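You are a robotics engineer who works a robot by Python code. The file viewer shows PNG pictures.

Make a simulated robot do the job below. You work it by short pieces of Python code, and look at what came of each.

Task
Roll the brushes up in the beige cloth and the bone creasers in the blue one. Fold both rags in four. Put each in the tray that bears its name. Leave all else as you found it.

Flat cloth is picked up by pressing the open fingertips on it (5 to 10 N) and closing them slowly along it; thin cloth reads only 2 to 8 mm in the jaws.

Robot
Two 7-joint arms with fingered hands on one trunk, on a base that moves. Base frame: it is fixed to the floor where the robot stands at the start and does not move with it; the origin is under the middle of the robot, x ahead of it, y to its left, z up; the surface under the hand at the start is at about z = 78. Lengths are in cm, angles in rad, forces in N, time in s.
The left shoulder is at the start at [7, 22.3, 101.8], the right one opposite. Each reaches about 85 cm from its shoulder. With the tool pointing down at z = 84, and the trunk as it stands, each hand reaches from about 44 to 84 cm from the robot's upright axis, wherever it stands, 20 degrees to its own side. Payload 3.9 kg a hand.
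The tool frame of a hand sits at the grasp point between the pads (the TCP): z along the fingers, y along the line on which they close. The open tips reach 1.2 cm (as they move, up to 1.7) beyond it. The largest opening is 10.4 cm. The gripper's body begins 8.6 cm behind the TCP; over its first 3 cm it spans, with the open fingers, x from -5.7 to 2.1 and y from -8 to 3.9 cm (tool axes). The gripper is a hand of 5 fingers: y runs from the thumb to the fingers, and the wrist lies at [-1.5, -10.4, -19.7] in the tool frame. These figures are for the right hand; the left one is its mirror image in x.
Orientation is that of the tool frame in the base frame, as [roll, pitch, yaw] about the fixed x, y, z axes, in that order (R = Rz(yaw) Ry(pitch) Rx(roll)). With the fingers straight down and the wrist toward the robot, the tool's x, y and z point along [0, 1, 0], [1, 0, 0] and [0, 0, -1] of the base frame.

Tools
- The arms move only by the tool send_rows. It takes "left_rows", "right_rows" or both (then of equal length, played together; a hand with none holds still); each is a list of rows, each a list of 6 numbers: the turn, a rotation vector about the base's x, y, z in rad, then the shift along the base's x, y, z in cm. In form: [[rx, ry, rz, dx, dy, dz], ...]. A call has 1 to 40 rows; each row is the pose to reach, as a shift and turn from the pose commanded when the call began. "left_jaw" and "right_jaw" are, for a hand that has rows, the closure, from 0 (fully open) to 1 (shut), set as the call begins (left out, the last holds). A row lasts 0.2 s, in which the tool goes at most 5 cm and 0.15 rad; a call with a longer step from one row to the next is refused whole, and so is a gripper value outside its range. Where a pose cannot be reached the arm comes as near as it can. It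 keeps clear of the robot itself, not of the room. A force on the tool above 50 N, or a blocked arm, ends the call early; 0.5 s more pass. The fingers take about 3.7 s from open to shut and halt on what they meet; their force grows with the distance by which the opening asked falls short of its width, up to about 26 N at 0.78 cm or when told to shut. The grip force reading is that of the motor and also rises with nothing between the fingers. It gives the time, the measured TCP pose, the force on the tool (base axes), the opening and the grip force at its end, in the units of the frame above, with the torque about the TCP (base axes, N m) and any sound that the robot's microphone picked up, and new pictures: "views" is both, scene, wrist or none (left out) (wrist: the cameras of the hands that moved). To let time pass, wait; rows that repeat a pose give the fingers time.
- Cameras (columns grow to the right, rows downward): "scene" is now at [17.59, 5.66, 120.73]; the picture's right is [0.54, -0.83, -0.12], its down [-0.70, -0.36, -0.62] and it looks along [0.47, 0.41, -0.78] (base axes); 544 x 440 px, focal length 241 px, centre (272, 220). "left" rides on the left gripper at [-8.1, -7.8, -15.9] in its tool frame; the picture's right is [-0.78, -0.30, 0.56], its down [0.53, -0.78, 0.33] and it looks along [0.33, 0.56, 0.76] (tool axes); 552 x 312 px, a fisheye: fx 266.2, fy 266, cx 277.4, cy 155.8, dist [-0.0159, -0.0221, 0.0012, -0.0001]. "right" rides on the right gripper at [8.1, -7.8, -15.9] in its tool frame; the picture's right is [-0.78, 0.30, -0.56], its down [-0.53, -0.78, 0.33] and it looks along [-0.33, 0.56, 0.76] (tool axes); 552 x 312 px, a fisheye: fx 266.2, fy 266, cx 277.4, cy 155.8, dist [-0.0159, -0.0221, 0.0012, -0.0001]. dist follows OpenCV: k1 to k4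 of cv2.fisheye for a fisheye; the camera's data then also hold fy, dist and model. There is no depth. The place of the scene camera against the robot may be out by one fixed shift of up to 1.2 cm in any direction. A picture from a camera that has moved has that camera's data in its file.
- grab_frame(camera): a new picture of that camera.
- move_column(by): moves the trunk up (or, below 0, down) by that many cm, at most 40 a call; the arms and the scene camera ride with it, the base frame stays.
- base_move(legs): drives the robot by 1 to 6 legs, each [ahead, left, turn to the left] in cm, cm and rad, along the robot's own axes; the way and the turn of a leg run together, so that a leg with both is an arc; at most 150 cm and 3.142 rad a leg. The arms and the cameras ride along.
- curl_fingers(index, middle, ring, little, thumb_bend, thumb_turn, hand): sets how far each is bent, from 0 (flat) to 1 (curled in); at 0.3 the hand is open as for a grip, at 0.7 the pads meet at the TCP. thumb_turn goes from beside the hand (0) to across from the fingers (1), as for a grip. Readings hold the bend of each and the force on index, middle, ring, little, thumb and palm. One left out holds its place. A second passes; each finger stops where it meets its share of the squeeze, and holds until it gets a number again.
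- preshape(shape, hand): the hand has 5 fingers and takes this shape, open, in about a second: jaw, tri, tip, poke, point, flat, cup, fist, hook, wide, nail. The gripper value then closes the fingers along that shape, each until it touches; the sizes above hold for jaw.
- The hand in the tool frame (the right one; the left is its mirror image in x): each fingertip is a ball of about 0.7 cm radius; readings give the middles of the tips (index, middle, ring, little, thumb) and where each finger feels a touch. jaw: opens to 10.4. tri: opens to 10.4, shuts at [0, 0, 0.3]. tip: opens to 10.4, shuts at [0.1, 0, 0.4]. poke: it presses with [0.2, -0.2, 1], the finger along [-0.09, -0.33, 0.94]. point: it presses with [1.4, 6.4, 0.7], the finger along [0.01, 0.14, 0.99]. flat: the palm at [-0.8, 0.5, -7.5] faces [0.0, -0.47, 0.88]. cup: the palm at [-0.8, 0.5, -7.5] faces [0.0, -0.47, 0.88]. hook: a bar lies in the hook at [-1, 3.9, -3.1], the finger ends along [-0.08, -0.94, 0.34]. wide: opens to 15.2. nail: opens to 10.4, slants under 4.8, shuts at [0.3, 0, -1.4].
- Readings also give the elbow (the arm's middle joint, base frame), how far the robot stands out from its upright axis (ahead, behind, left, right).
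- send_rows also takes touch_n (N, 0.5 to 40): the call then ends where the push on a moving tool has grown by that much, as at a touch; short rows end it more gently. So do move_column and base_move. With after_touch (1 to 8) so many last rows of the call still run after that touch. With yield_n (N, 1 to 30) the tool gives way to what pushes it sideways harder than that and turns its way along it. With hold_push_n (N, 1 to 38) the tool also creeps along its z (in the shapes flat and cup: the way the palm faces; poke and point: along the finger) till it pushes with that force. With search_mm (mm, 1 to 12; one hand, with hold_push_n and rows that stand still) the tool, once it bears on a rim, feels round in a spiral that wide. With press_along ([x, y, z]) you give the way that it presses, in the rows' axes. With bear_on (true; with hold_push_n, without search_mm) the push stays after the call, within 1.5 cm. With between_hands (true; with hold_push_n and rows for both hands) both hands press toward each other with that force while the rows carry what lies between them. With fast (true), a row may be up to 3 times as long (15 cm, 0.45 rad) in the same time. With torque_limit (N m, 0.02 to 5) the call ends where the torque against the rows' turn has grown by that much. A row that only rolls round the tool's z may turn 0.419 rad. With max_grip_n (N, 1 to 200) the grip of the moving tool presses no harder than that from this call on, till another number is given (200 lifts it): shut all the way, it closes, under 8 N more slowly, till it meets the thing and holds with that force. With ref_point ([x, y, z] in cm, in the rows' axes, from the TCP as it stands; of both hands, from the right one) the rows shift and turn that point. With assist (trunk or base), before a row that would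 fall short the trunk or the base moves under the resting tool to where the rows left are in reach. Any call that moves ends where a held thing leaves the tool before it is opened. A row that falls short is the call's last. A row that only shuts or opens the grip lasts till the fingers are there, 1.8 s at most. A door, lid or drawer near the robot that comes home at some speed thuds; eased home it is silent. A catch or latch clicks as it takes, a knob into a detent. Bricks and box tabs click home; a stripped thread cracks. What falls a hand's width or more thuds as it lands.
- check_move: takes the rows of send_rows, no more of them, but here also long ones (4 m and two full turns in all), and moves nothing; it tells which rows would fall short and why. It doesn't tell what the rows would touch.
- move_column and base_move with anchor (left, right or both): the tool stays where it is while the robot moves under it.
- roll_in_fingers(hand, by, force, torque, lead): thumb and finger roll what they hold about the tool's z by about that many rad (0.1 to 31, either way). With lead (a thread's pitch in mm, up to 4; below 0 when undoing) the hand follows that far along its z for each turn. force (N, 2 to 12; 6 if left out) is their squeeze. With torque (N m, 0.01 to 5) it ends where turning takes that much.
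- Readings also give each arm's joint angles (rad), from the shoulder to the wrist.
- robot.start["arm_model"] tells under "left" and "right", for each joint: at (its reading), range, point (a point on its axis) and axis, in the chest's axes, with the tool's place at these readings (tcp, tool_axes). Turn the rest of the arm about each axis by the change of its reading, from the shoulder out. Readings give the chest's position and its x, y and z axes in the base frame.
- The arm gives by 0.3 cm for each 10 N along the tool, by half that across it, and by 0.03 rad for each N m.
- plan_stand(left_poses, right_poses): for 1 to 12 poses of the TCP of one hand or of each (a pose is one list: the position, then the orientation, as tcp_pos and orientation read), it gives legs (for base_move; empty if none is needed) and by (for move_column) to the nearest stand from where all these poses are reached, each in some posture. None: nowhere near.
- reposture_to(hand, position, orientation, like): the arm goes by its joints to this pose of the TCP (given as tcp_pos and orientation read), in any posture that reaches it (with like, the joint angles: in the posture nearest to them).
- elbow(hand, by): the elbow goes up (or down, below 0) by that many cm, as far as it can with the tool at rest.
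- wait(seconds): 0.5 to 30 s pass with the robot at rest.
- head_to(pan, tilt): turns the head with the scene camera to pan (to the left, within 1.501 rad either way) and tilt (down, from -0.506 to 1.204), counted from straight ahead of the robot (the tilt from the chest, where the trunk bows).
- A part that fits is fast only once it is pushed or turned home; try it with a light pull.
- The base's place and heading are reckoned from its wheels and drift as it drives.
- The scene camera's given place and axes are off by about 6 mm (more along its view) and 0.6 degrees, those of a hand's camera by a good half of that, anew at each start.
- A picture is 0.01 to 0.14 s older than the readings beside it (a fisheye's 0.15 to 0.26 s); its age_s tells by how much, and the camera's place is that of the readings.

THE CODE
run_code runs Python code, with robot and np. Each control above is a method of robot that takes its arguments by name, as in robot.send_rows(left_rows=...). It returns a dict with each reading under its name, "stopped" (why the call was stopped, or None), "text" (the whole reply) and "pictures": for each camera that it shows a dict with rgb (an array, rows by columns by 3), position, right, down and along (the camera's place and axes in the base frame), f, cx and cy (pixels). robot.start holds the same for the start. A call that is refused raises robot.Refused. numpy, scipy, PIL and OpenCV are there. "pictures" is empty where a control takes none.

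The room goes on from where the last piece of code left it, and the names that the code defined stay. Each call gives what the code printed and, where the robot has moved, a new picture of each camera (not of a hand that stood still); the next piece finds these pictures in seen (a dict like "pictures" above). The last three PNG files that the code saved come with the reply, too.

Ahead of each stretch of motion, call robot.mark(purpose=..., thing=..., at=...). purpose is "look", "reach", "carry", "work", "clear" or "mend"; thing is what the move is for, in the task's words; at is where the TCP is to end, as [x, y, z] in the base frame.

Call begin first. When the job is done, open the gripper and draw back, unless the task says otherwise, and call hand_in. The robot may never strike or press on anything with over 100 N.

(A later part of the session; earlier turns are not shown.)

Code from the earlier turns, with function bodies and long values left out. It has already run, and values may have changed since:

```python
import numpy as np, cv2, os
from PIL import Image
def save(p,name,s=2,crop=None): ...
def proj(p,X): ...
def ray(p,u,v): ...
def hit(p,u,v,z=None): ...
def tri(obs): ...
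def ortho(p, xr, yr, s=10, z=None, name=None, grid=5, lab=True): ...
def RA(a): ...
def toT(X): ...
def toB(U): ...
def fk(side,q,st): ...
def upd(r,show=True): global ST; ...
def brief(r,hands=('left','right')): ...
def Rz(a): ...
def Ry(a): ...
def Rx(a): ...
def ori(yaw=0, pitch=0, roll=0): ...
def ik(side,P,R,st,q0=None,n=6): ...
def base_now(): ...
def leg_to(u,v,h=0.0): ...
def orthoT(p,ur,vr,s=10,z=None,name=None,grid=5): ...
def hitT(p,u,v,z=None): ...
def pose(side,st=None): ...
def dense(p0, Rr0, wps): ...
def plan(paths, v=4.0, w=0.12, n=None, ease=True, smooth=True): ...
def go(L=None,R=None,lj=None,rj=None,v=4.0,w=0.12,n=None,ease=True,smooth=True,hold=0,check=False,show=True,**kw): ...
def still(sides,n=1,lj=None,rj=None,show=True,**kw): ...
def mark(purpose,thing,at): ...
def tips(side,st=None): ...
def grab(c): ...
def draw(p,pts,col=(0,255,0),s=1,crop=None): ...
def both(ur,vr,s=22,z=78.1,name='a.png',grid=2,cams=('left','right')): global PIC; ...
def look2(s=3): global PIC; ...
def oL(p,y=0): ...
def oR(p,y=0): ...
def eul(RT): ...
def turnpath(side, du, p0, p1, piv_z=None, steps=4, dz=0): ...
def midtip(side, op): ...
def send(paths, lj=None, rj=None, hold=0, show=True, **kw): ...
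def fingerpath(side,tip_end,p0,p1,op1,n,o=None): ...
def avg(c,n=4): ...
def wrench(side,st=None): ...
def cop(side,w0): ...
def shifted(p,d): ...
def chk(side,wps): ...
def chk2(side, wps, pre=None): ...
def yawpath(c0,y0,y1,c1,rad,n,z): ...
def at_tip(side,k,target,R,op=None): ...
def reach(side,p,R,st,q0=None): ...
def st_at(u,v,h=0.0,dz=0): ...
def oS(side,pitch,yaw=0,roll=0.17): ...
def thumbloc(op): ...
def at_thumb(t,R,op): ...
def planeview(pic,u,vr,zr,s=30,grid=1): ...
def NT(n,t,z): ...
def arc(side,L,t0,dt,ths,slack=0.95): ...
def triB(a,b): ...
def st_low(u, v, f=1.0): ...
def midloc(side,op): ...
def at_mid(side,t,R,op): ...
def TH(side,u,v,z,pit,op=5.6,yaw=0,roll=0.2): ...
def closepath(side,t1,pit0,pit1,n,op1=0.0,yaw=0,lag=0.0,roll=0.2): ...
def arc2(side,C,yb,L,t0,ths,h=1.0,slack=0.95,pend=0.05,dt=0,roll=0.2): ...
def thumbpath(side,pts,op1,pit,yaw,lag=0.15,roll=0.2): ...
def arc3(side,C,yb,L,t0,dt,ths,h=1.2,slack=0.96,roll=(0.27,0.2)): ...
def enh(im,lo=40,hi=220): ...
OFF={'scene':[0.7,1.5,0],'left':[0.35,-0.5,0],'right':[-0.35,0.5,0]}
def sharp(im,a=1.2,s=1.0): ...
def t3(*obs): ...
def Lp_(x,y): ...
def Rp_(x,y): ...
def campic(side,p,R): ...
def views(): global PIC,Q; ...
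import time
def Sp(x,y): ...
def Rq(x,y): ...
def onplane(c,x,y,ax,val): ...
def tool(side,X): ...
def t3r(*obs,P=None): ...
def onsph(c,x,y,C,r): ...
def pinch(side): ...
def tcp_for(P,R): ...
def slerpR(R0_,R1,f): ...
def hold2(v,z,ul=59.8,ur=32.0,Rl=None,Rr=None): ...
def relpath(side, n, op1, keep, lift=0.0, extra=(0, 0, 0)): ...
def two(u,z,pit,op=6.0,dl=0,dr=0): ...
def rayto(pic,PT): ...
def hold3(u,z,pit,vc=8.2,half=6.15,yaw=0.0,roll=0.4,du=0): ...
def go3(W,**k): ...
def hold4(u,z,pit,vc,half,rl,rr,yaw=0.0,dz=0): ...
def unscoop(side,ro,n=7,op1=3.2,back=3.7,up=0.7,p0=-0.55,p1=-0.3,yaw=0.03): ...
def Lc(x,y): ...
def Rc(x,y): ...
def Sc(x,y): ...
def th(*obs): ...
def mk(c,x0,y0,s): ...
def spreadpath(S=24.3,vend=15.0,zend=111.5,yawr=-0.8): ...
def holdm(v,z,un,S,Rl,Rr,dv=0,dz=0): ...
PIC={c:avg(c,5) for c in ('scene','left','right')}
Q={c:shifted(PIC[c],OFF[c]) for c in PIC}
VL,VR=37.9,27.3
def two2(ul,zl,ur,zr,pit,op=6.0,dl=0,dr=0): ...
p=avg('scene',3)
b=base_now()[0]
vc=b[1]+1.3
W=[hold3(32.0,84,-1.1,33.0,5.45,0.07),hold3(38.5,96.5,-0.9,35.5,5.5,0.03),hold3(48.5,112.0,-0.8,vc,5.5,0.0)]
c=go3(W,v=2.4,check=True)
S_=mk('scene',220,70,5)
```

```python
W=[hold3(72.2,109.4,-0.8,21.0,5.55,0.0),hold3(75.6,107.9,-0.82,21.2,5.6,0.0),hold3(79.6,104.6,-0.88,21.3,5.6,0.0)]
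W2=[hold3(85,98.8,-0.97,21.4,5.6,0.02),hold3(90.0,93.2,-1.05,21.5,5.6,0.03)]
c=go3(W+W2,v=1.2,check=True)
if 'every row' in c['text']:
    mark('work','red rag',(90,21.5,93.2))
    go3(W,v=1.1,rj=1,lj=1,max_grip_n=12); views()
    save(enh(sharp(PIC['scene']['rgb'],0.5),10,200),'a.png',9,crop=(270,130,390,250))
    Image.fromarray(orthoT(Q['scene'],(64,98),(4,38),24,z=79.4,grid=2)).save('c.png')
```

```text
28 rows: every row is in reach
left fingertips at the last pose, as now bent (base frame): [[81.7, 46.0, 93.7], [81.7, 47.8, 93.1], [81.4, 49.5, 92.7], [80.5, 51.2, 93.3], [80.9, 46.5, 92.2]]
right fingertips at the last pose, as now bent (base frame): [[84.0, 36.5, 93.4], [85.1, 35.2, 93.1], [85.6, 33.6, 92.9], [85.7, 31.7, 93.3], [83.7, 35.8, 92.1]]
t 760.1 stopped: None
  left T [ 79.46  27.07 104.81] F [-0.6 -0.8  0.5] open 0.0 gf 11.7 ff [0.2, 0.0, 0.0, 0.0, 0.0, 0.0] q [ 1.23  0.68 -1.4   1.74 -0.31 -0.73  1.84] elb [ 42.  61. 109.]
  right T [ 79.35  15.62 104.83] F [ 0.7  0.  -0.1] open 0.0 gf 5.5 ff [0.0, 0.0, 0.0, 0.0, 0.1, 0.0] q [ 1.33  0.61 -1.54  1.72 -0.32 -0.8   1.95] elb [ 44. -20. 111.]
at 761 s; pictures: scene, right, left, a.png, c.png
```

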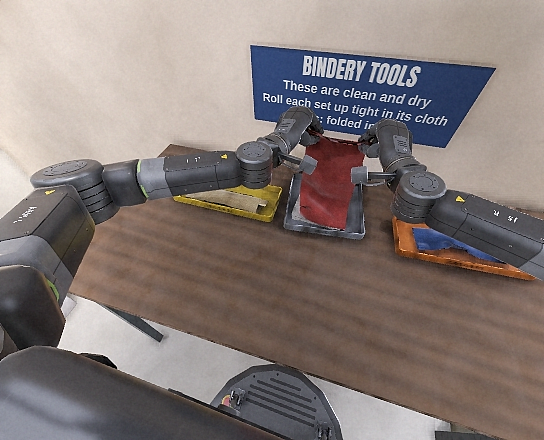

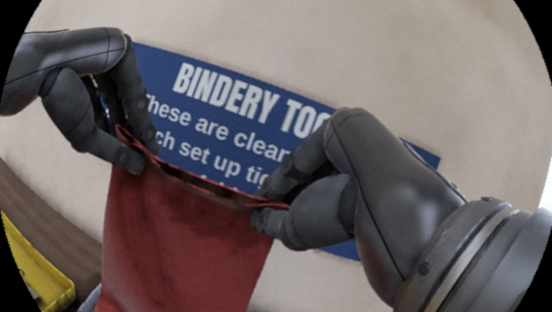

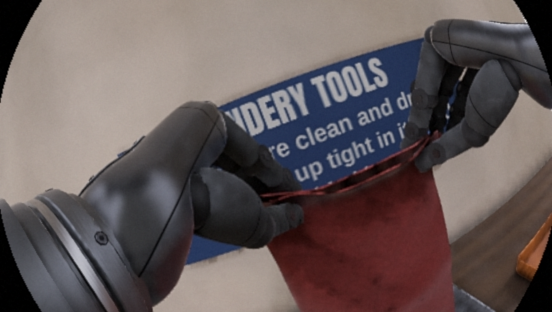

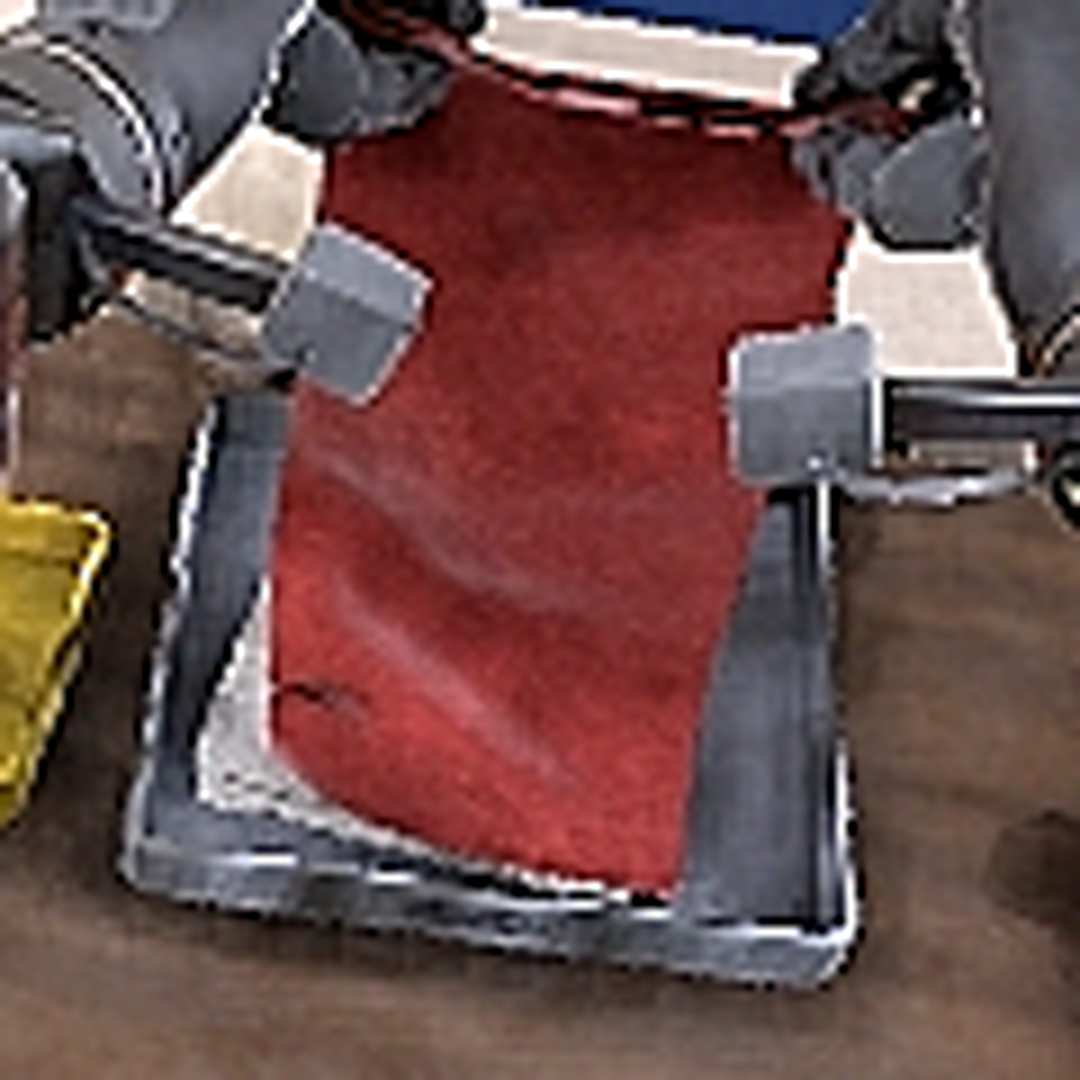

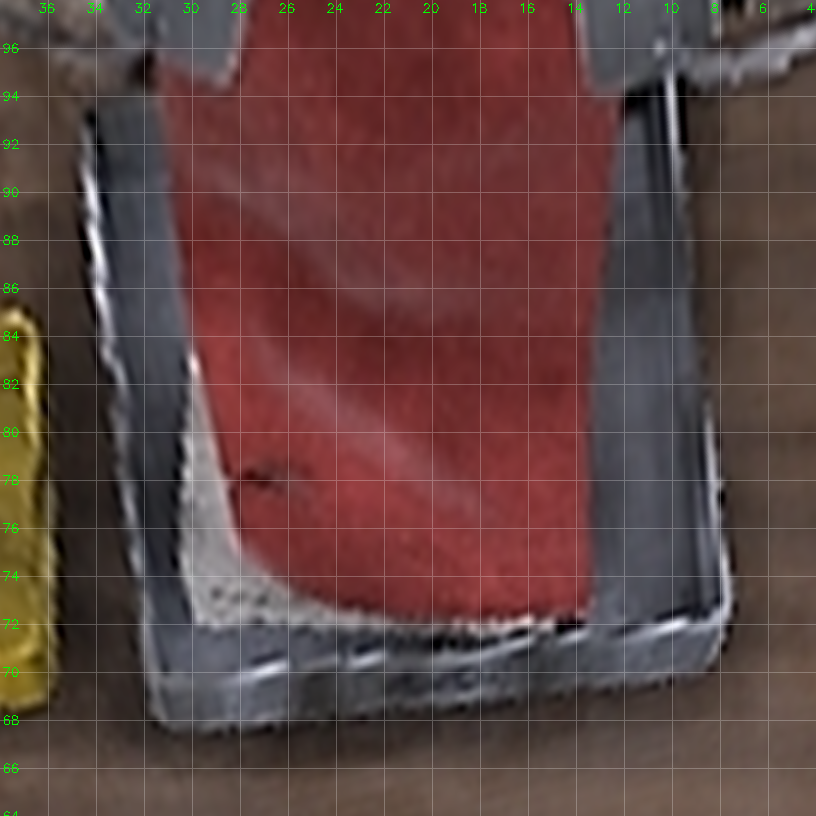

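```python
W=[hold3(84.4,104.4,-0.92,21.4,5.6,0.02)]
c=go3(W,v=0.9,check=True)
if 'every row' in c['text']:
    go3(W,v=0.9); time.sleep(0.3); PIC={c:avg(c,6) for c in ('scene','left','right')}; Q={c:shifted(PIC[c],OFF[c]) for c in PIC}
    save(enh(sharp(PIC['scene']['rgb'],0.5),10,200),'a.png',9,crop=(270,130,390,250))
    Image.fromarray(orthoT(Q['scene'],(64,98),(4,38),24,z=79.4,grid=2)).save('c.png')
```

```text
7 rows: every row is in reach
left fingertips at the last pose, as now bent (base frame): [[76.2, 44.6, 104.9], [76.3, 46.4, 104.3], [75.9, 48.1, 103.8], [75.1, 49.8, 104.5], [75.3, 45.1, 103.5]]
right fingertips at the last pose, as now bent (base frame): [[78.6, 35.0, 104.6], [79.6, 33.7, 104.2], [80.0, 32.1, 104.0], [80.2, 30.2, 104.4], [78.1, 34.3, 103.3]]
t 765.2 stopped: None
  left T [ 83.95  27.13 104.61] F [-0.8 -0.6  0.4] open 0.0 gf 12.4 ff [0.1, 0.0, 0.0, 0.0, 0.0, 0.0] q [ 1.22  0.6  -1.37  1.54 -0.41 -0.62  1.9 ] elb [ 44.  59. 108.]
  right T [ 84.26  15.68 104.53] F [ 1.1 -0.2 -0.4] open 0.0 gf 5.1 ff [0.0, 0.0, 0.0, 0.1, 0.1, 0.0] q [ 1.31  0.52 -1.49  1.49 -0.42 -0.64  2.  ] elb [ 45. -17. 110.]
at 767 s; pictures: scene, right, left, a.png, c.png
```

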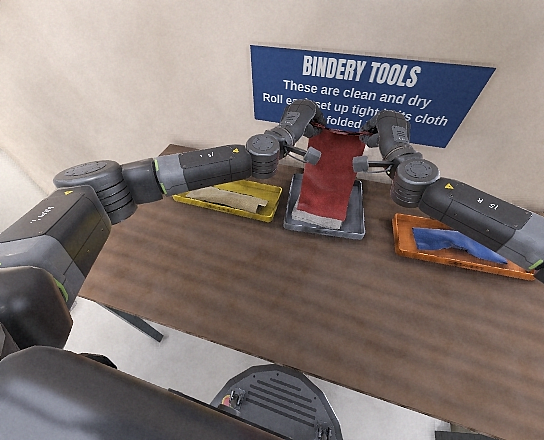

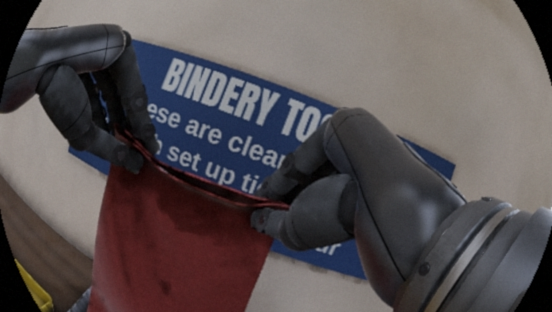

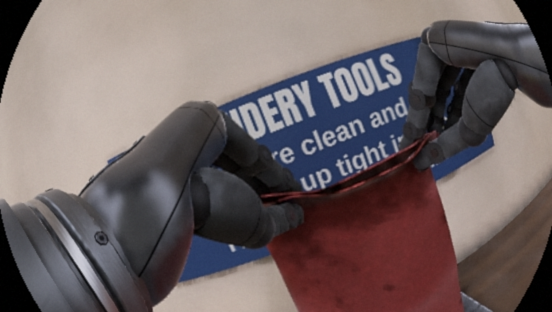

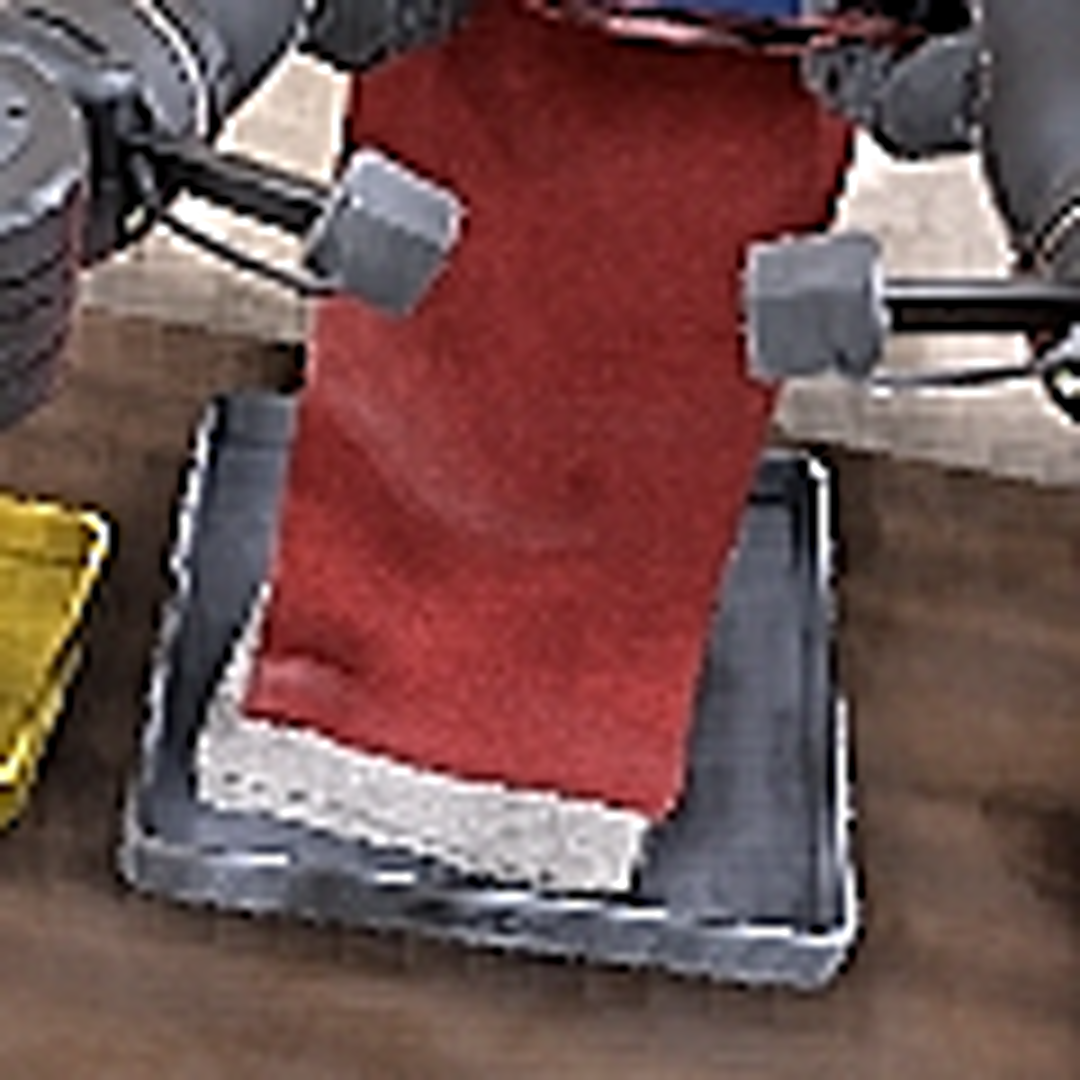

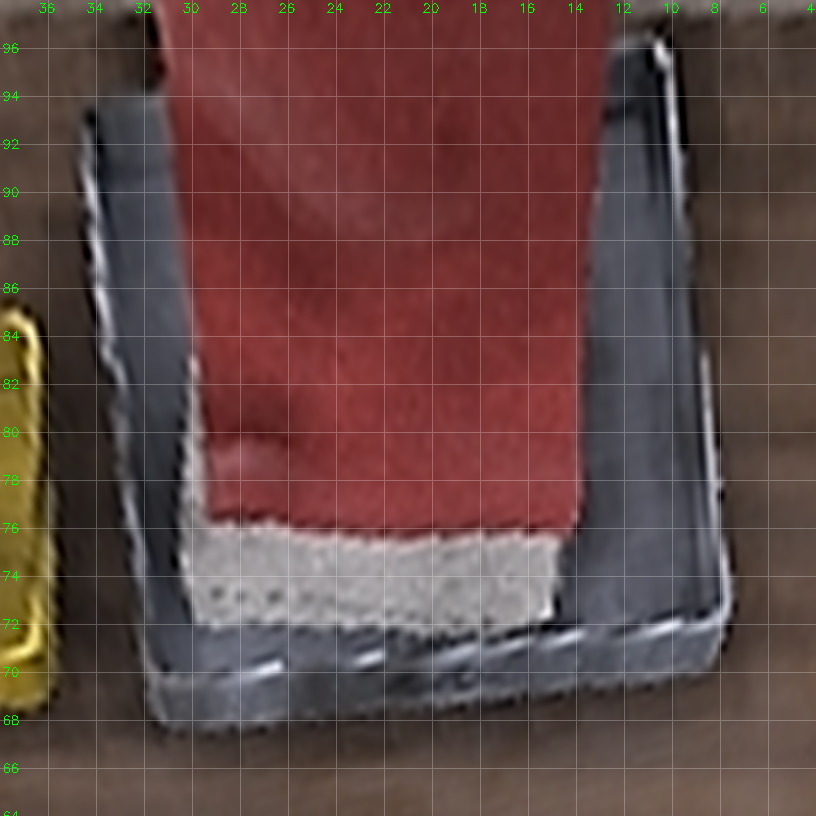

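```python
W=[hold3(87.5,98.9,-0.98,21.5,5.6,0.01),hold3(89.7,94.2,-1.0,21.6,5.6,0.0),hold4(88.8,91.7,-0.92,21.6,5.6,0.35,0.45,0.0),hold4(85.5,88.6,-0.72,21.6,5.6,0.28,0.5,0.0)]
W2=[hold4(81.8,84.8,-0.6,21.6,5.6,0.22,0.5,0.0),hold4(79.2,82.2,-0.55,21.6,5.6,0.2,0.5,0.0)]
c=go3(W+W2,v=1.3,check=True)
if 'every row' in c['text']:
    mark('work','red rag',(79.2,21.6,82.2))
    go3(W,v=1.3); PIC={c:avg(c,4) for c in ('scene','left','right')}; Q={c:shifted(PIC[c],OFF[c]) for c in PIC}
    Image.fromarray(np.hstack([orthoT(Q[c],(66,96),(6,36),20,z=79.5,grid=2) for c in ('left','scene','right')])).save('c.png')
    a=cv2.resize(PIC['left']['rgb'][0:312,180:552],None,fx=2.5,fy=2.5,interpolation=cv2.INTER_CUBIC);b=cv2.resize(PIC['right']['rgb'][0:312,0:372],None,fx=2.5,fy=2.5,interpolation=cv2.INTER_CUBIC)
    Image.fromarray(np.hstack([a,b])).save('b.png')
```

```text
26 rows: every row is in reach
left fingertips at the last pose, as now bent (base frame): [[71.5, 43.7, 82.4], [71.1, 45.5, 82.0], [70.4, 47.1, 81.9], [69.8, 48.8, 82.9], [70.1, 44.1, 81.6]]
right fingertips at the last pose, as now bent (base frame): [[73.4, 34.0, 82.5], [74.3, 32.7, 81.8], [74.7, 31.2, 81.5], [75.1, 29.3, 81.8], [72.5, 33.3, 81.5]]
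t 775.1 stopped: None
  left T [85.32 27.28 88.91] F [-0.2 -1.5  0.4] open 0.0 gf 11.7 ff [0.0, 0.1, 0.0, 0.0, 0.0, 0.1] q [ 1.04  0.44 -1.35  1.25 -0.44 -0.57  1.87] elb [ 43.  54. 103.]
  right T [85.34 15.8  88.77] F [ 0.9  0.5 -0.4] open 0.0 gf 5.3 ff [0.0, 0.0, 0.1, 0.1, 0.1, 0.0] q [ 1.08  0.39 -1.45  1.12 -0.76 -0.38  2.38] elb [ 44. -13. 104.]
at 776 s; pictures: scene, right, left, c.png, b.png
```

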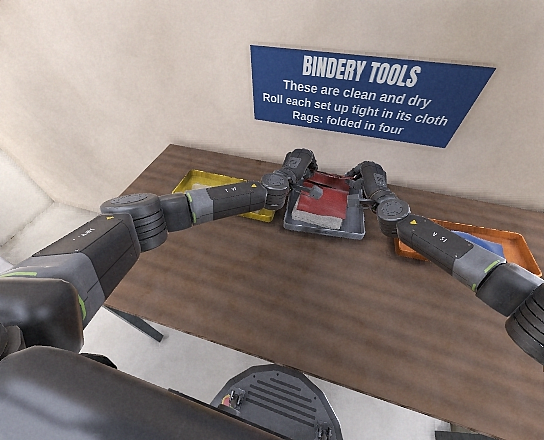

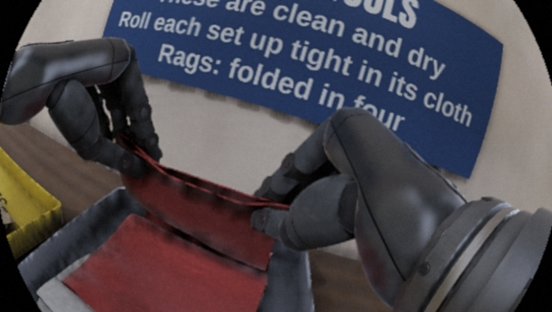

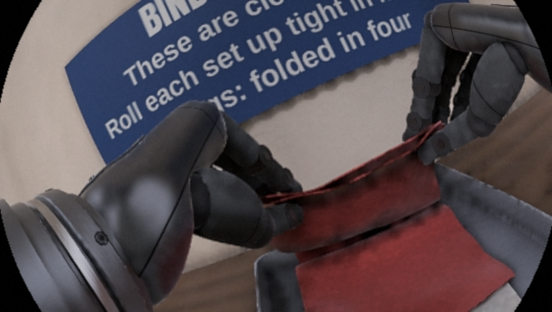

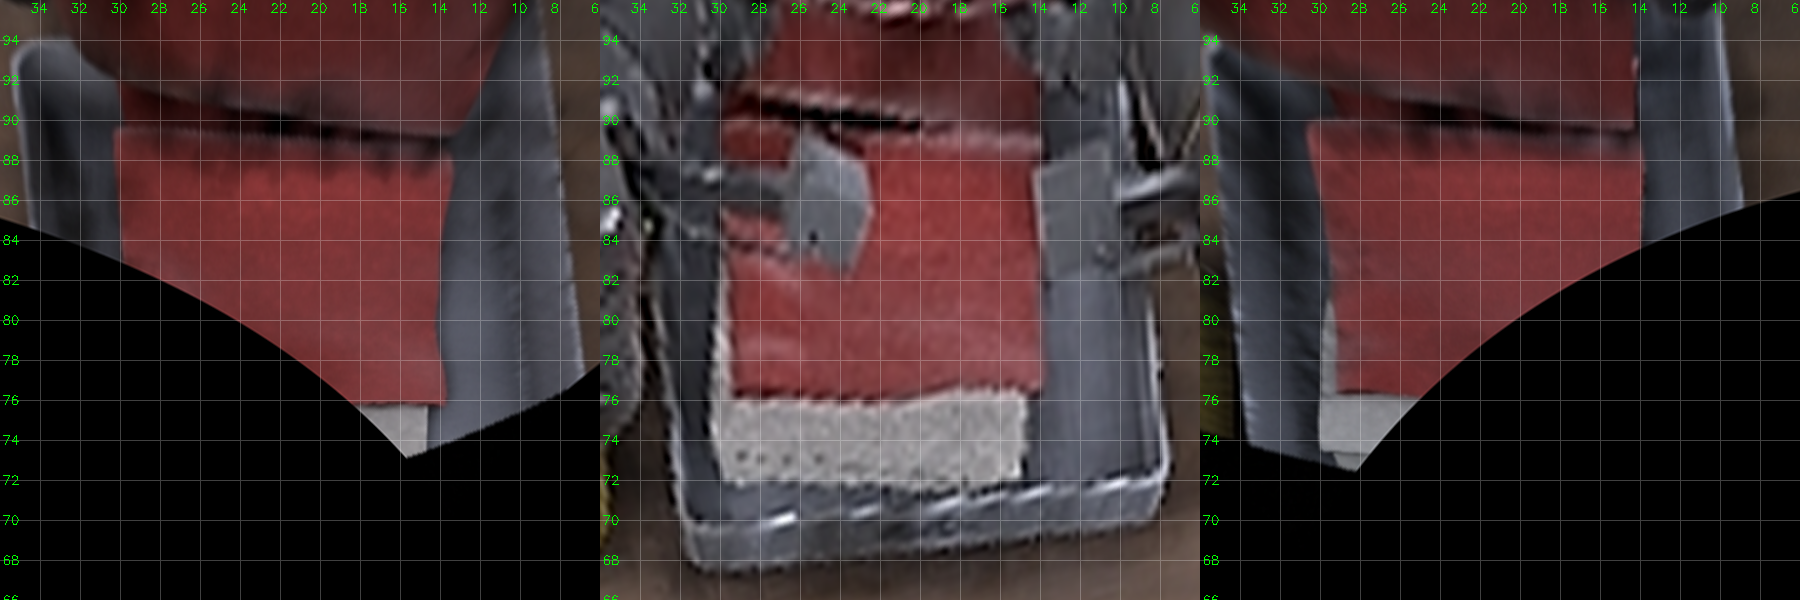

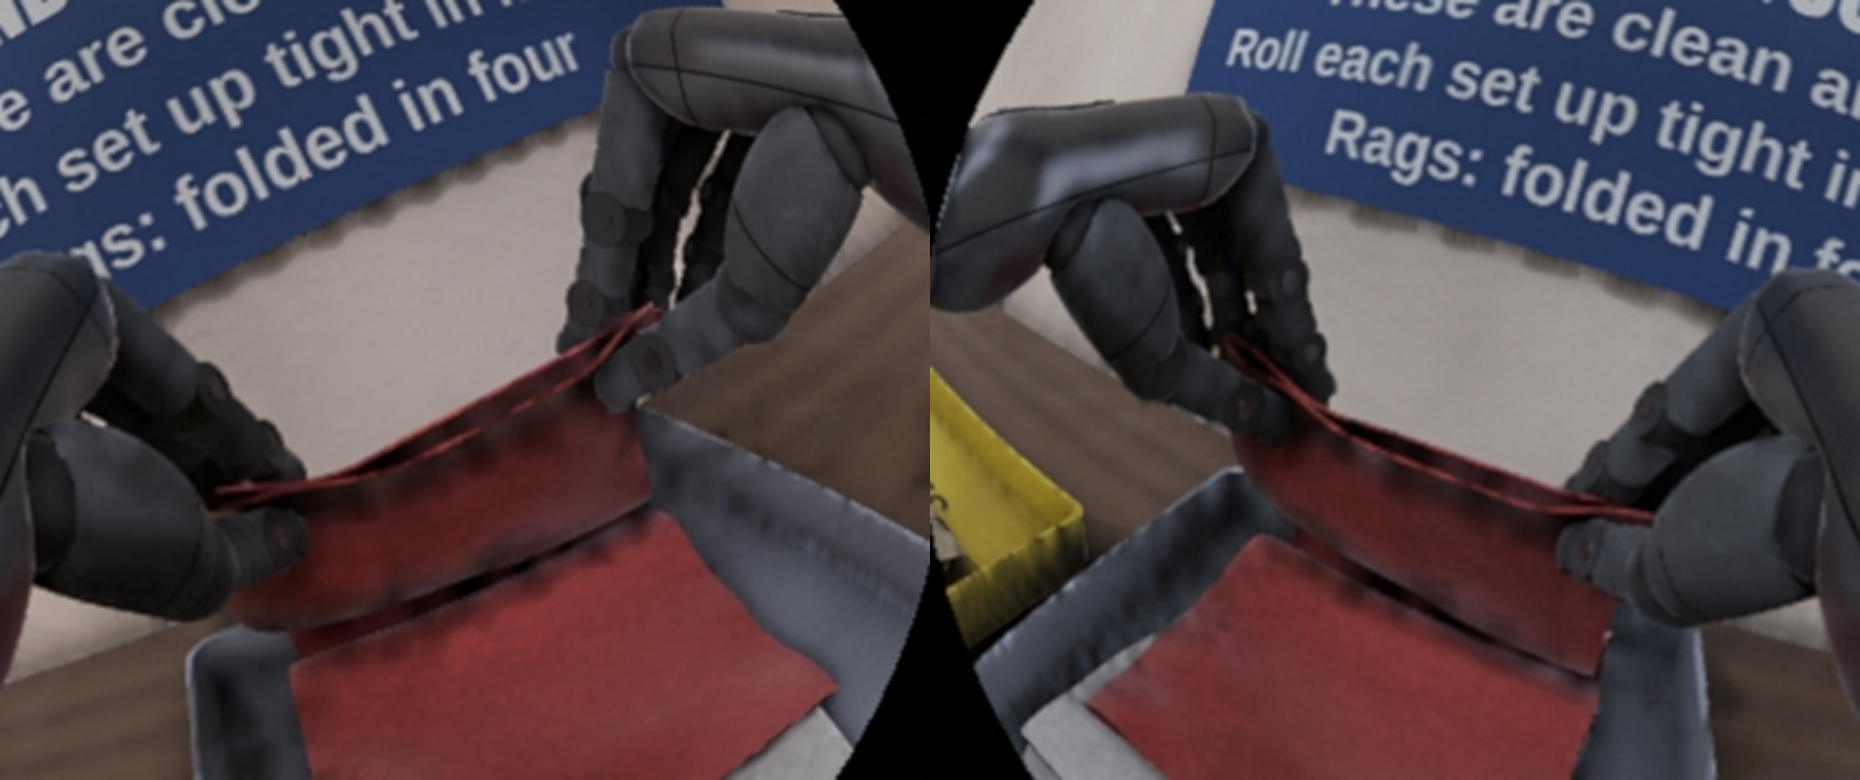

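```python
W2=[hold4(81.9,84.7,-0.62,21.6,5.6,0.22,0.48,0.0),hold4(79.3,81.9,-0.6,21.55,5.6,0.2,0.45,0.0)]
go3(W2,v=[1.2,0.9]); PIC={c:avg(c,4) for c in ('scene','left','right')}; Q={c:shifted(PIC[c],OFF[c]) for c in PIC}
def pair():
    a=cv2.resize(PIC['left']['rgb'][0:312,180:552],None,fx=2.5,fy=2.5,interpolation=cv2.INTER_CUBIC);b=cv2.resize(PIC['right']['rgb'][0:312,0:372],None,fx=2.5,fy=2.5,interpolation=cv2.INTER_CUBIC)
    Image.fromarray(enh(np.hstack([a,b]),10,190)).save('b.png')
pair(); Image.fromarray(np.hstack([orthoT(Q[c],(66,96),(6,36),20,z=79.7,grid=2) for c in ('left','scene','right')])).save('c.png')
print(tips('left').round(1),tips('right').round(1)); print([toT(PIC[c]['position']).round(1) for c in PIC])
```

```text
t 782.5 stopped: None
  left T [79.07 27.21 82.2 ] F [-0.5 -2.1  0.8] open 0.0 gf 12.2 ff [0.0, 0.1, 0.0, 0.0, 0.0, 0.1] q [ 0.96  0.48 -1.43  1.4  -0.35 -0.76  1.78] elb [ 41.  55. 101.]
  right T [79.05 15.77 82.22] F [ 0.7  1.1 -0.3] open 0.0 gf 5.3 ff [0.0, 0.0, 0.1, 0.0, 0.0, 0.1] q [ 1.05  0.46 -1.6   1.3  -0.58 -0.54  2.29] elb [ 43. -15. 103.]
[[79.6 26.4 82.2]
 [79.6 28.2 81.7]
 [79.3 29.9 81.6]
 [79.1 31.7 82.7]
 [78.3 27.1 81.2]] [[79.1 16.5 82.2]
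 [79.7 15.  81.6]
 [79.8 13.3 81.2]
 [79.7 11.5 81.7]
 [78.1 15.9 81.2]]
[array([ 24.5,  22.4, 137.8]), array([62.9, 22.3, 91.9]), array([62.4, 16.1, 92.6])]
at 784 s; pictures: scene, right, left, b.png, c.png
```

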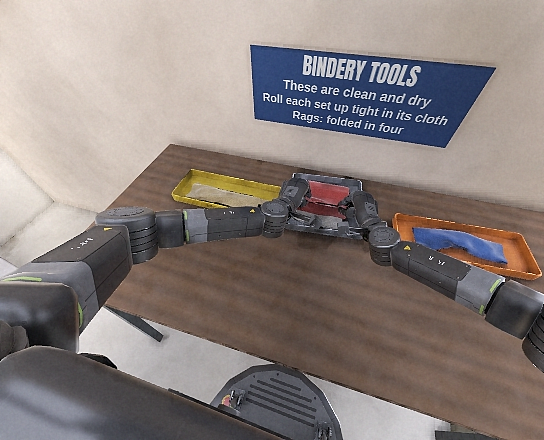

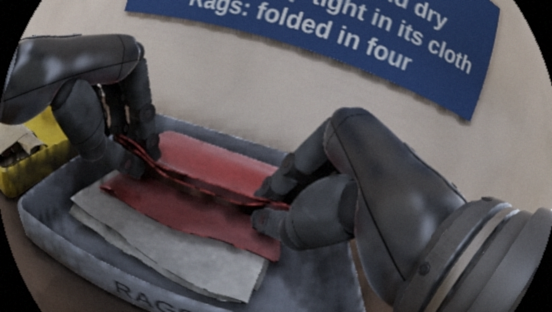

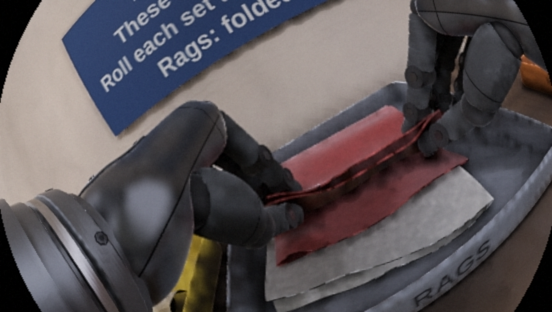

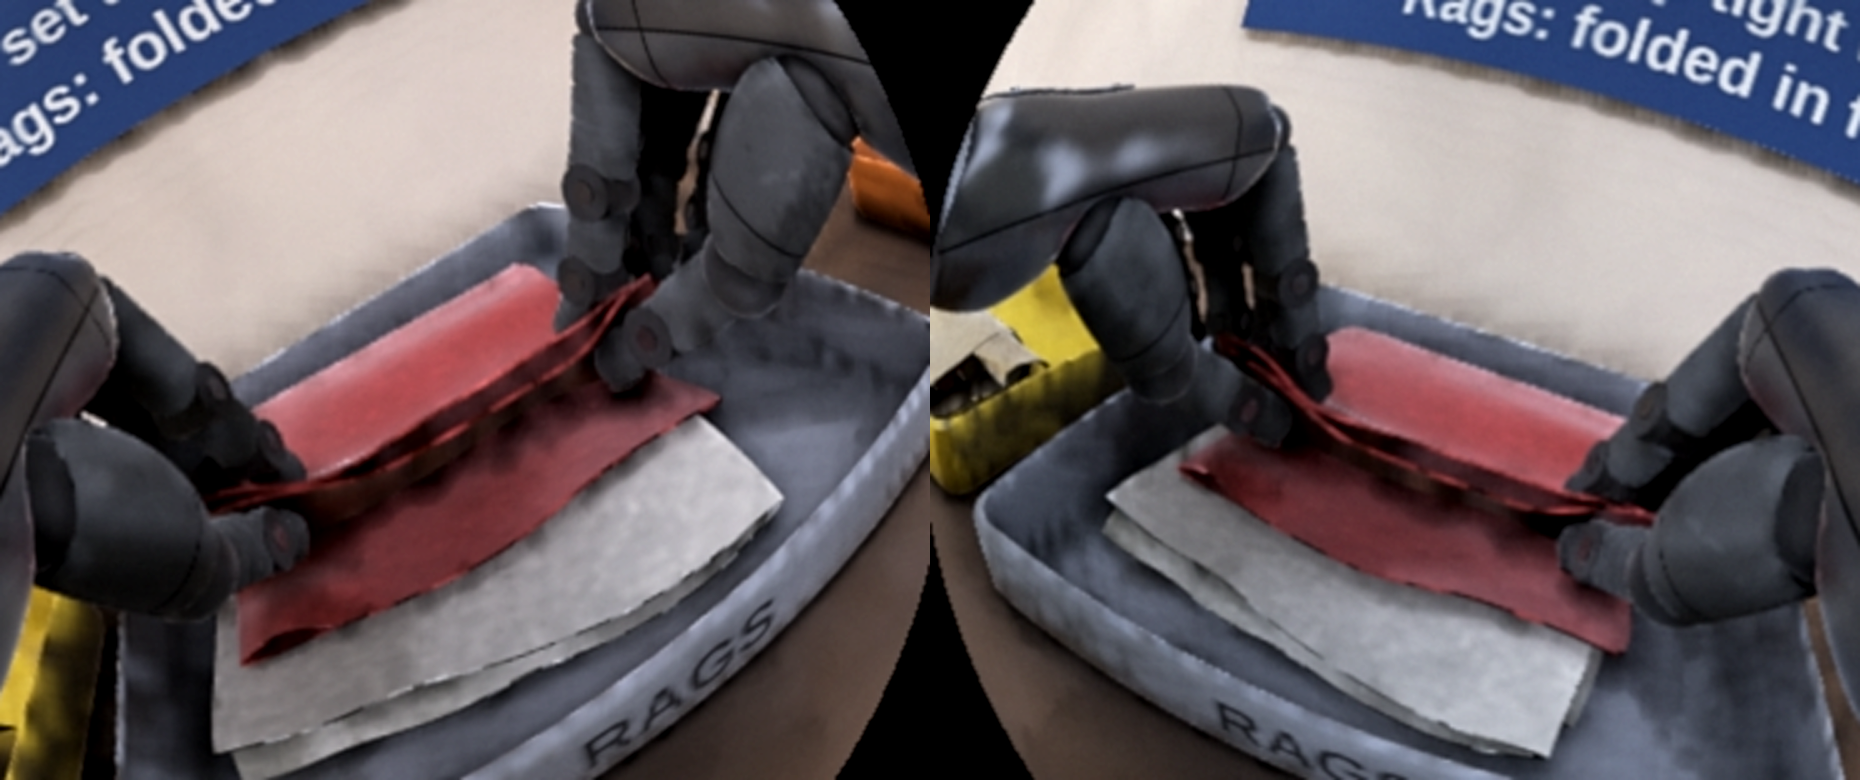

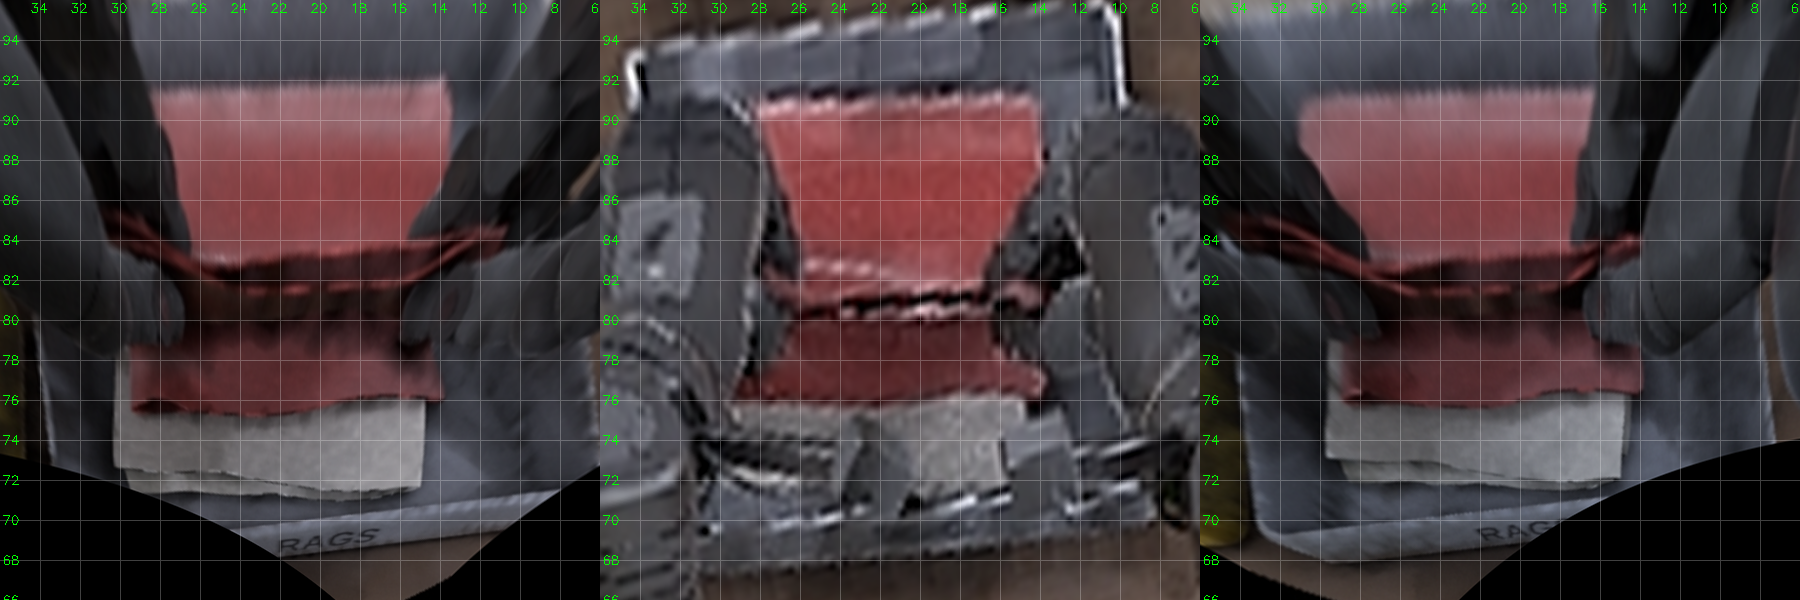

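```python
mark('clear','red rag',(71,21.5,92))
send({'left':unscoop('left',0.2,p0=-0.6,p1=-0.35,yaw=0.0,up=0.5),'right':unscoop('right',0.45,p0=-0.6,p1=-0.35,yaw=0.0,up=0.5)},lj=0.69,rj=0.69)
time.sleep(1.0)
PIC={c:avg(c,6) for c in ('scene','left','right')}; Q={c:shifted(PIC[c],OFF[c]) for c in PIC}
pair(); Image.fromarray(np.hstack([orthoT(Q[c],(66,96),(6,36),20,z=79.9,grid=2) for c in ('left','scene','right')])).save('c.png')
```

```text
t 787.2 stopped: None
  left T [72.68 31.47 92.71] F [-0.  -0.1  0.4] open 3.33 gf 0.0 ff [0.0, 0.1, 0.0, 0.0, 0.0, 0.0] q [ 1.24  0.75 -1.47  1.86  0.33 -0.99  1.48] elb [ 41.  63. 110.]
  right T [72.59 11.53 92.83] F [ 0.3 -0.7  0. ] open 3.1 gf 0.0 ff [0.1, 0.0, 0.0, 0.0, 0.0, 0.0] q [ 1.5   0.73 -1.86  1.81  0.22 -0.67  1.96] elb [ 42. -23. 116.]
at 787 s; pictures: scene, right, left, b.png, c.png
```

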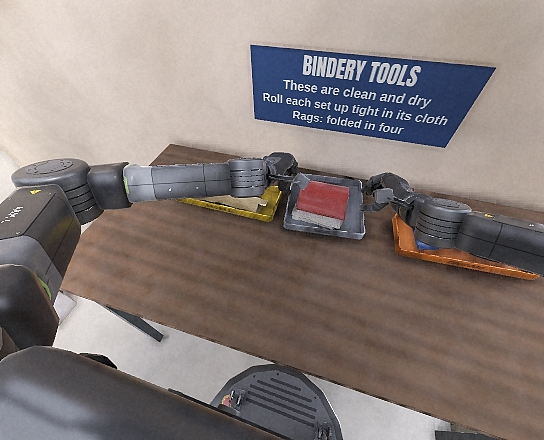

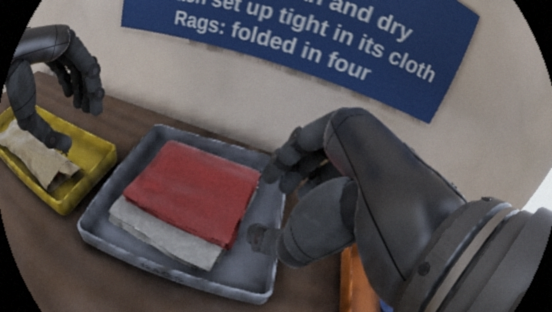

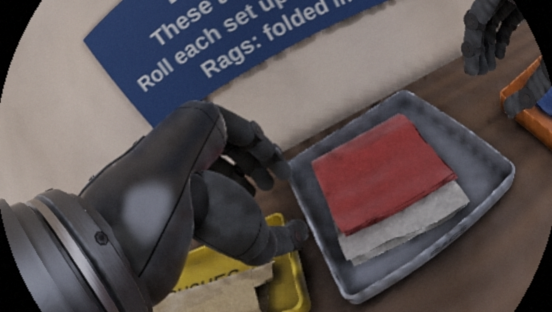

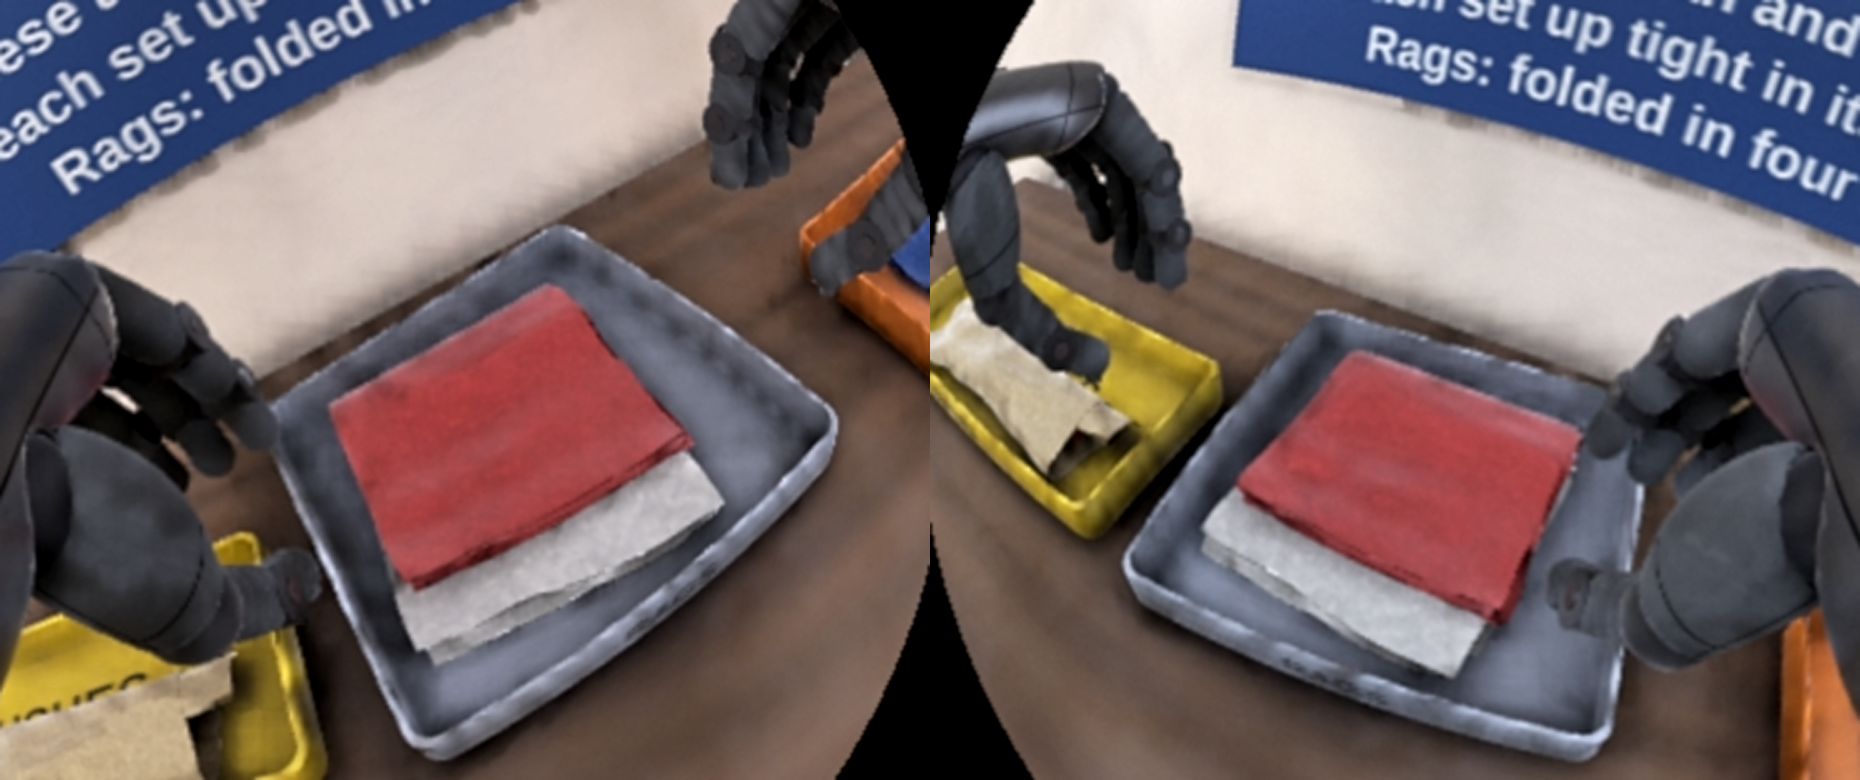

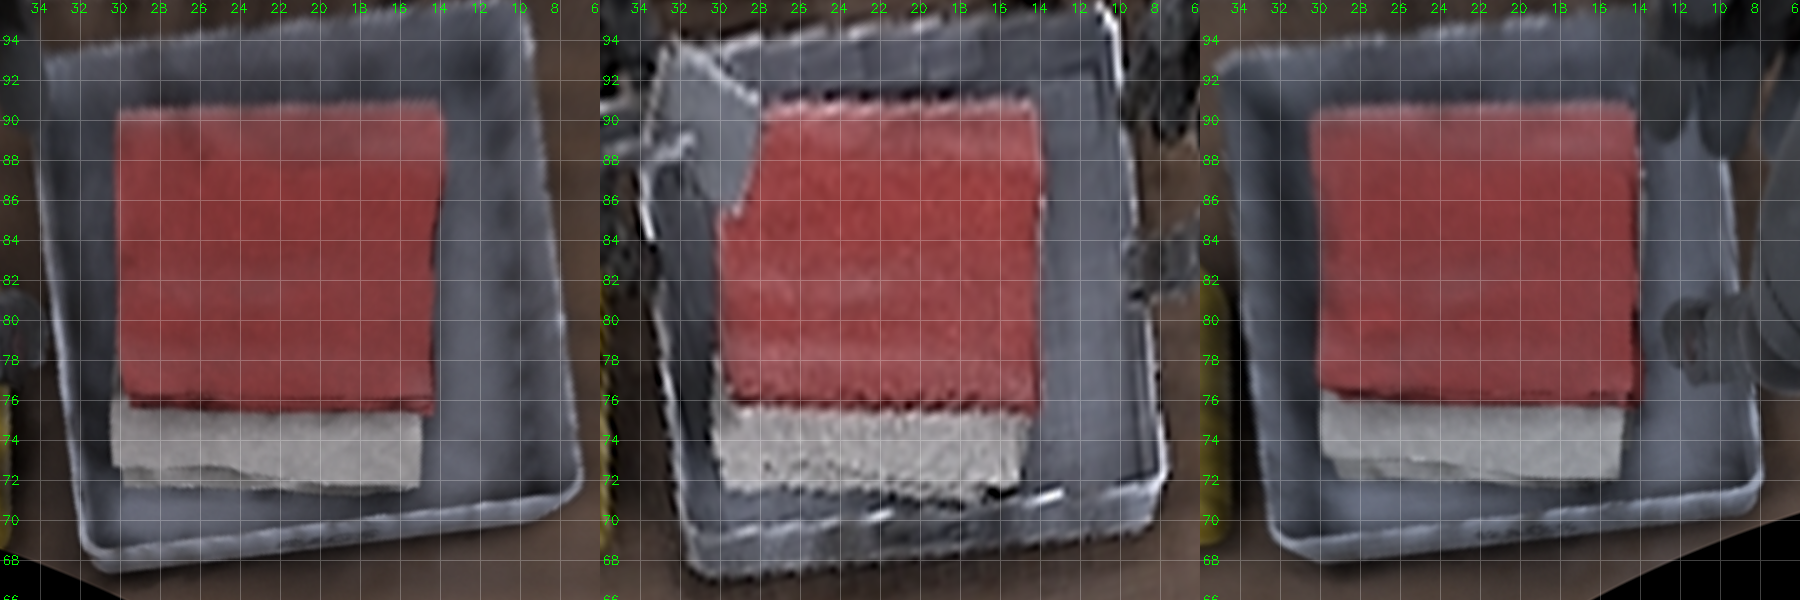

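```python
Lp=[(np.array([62.0,42,97]),ori(0.0,-0.3,-0.15))]; Rp=[(np.array([62.0,-2,97]),ori(0.0,-0.3,0.2))]
c=go(L=Lp,R=Rp,v=1.6,check=True)
if 'every row' in c['text']:
    mark('clear','red rag',(62,42,97))
    go(L=Lp,R=Rp,v=1.5,lj=0,rj=0)
    PIC={c:avg(c,8) for c in ('scene','left','right')}; Q={c:shifted(PIC[c],OFF[c]) for c in PIC}
    save(PIC['scene'],'a.png',3,crop=(130,100,544,330)); save(enh(PIC['left']['rgb'],10,200),'b.png',2.5); save(enh(PIC['right']['rgb'],10,200),'c.png',2.5)
```

```text
14 rows: every row is in reach
left fingertips at the last pose, as now bent (base frame): [[53.3, 54.8, 97.4], [53.0, 56.5, 97.1], [52.7, 58.2, 97.3], [52.2, 59.7, 98.3], [48.8, 54.4, 96.0]]
right fingertips at the last pose, as now bent (base frame): [[63.0, 13.3, 97.4], [63.5, 11.7, 97.1], [63.9, 10.0, 97.1], [64.2, 8.3, 98.0], [58.8, 11.6, 96.0]]
t 791.4 stopped: None
  left T [62.06 41.98 96.98] F [ 0.1 -0.   0.3] open 9.64 gf 0.0 ff [0.0, 0.0, 0.0, 0.0, 0.0, 0.0] q [ 1.28  1.21 -1.44  2.27  0.5  -1.01  1.39] elb [ 30.  72. 115.]
  right T [62.12 -2.   96.94] F [ 0.2 -0.5  0. ] open 9.8 gf 0.1 ff [0.0, 0.0, 0.0, 0.0, 0.0, 0.1] q [ 1.75  1.18 -1.99  2.26  0.44 -0.86  1.61] elb [ 31. -32. 120.]
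at 794 s; pictures: scene, right, left, a.png, b.png, c.png
```

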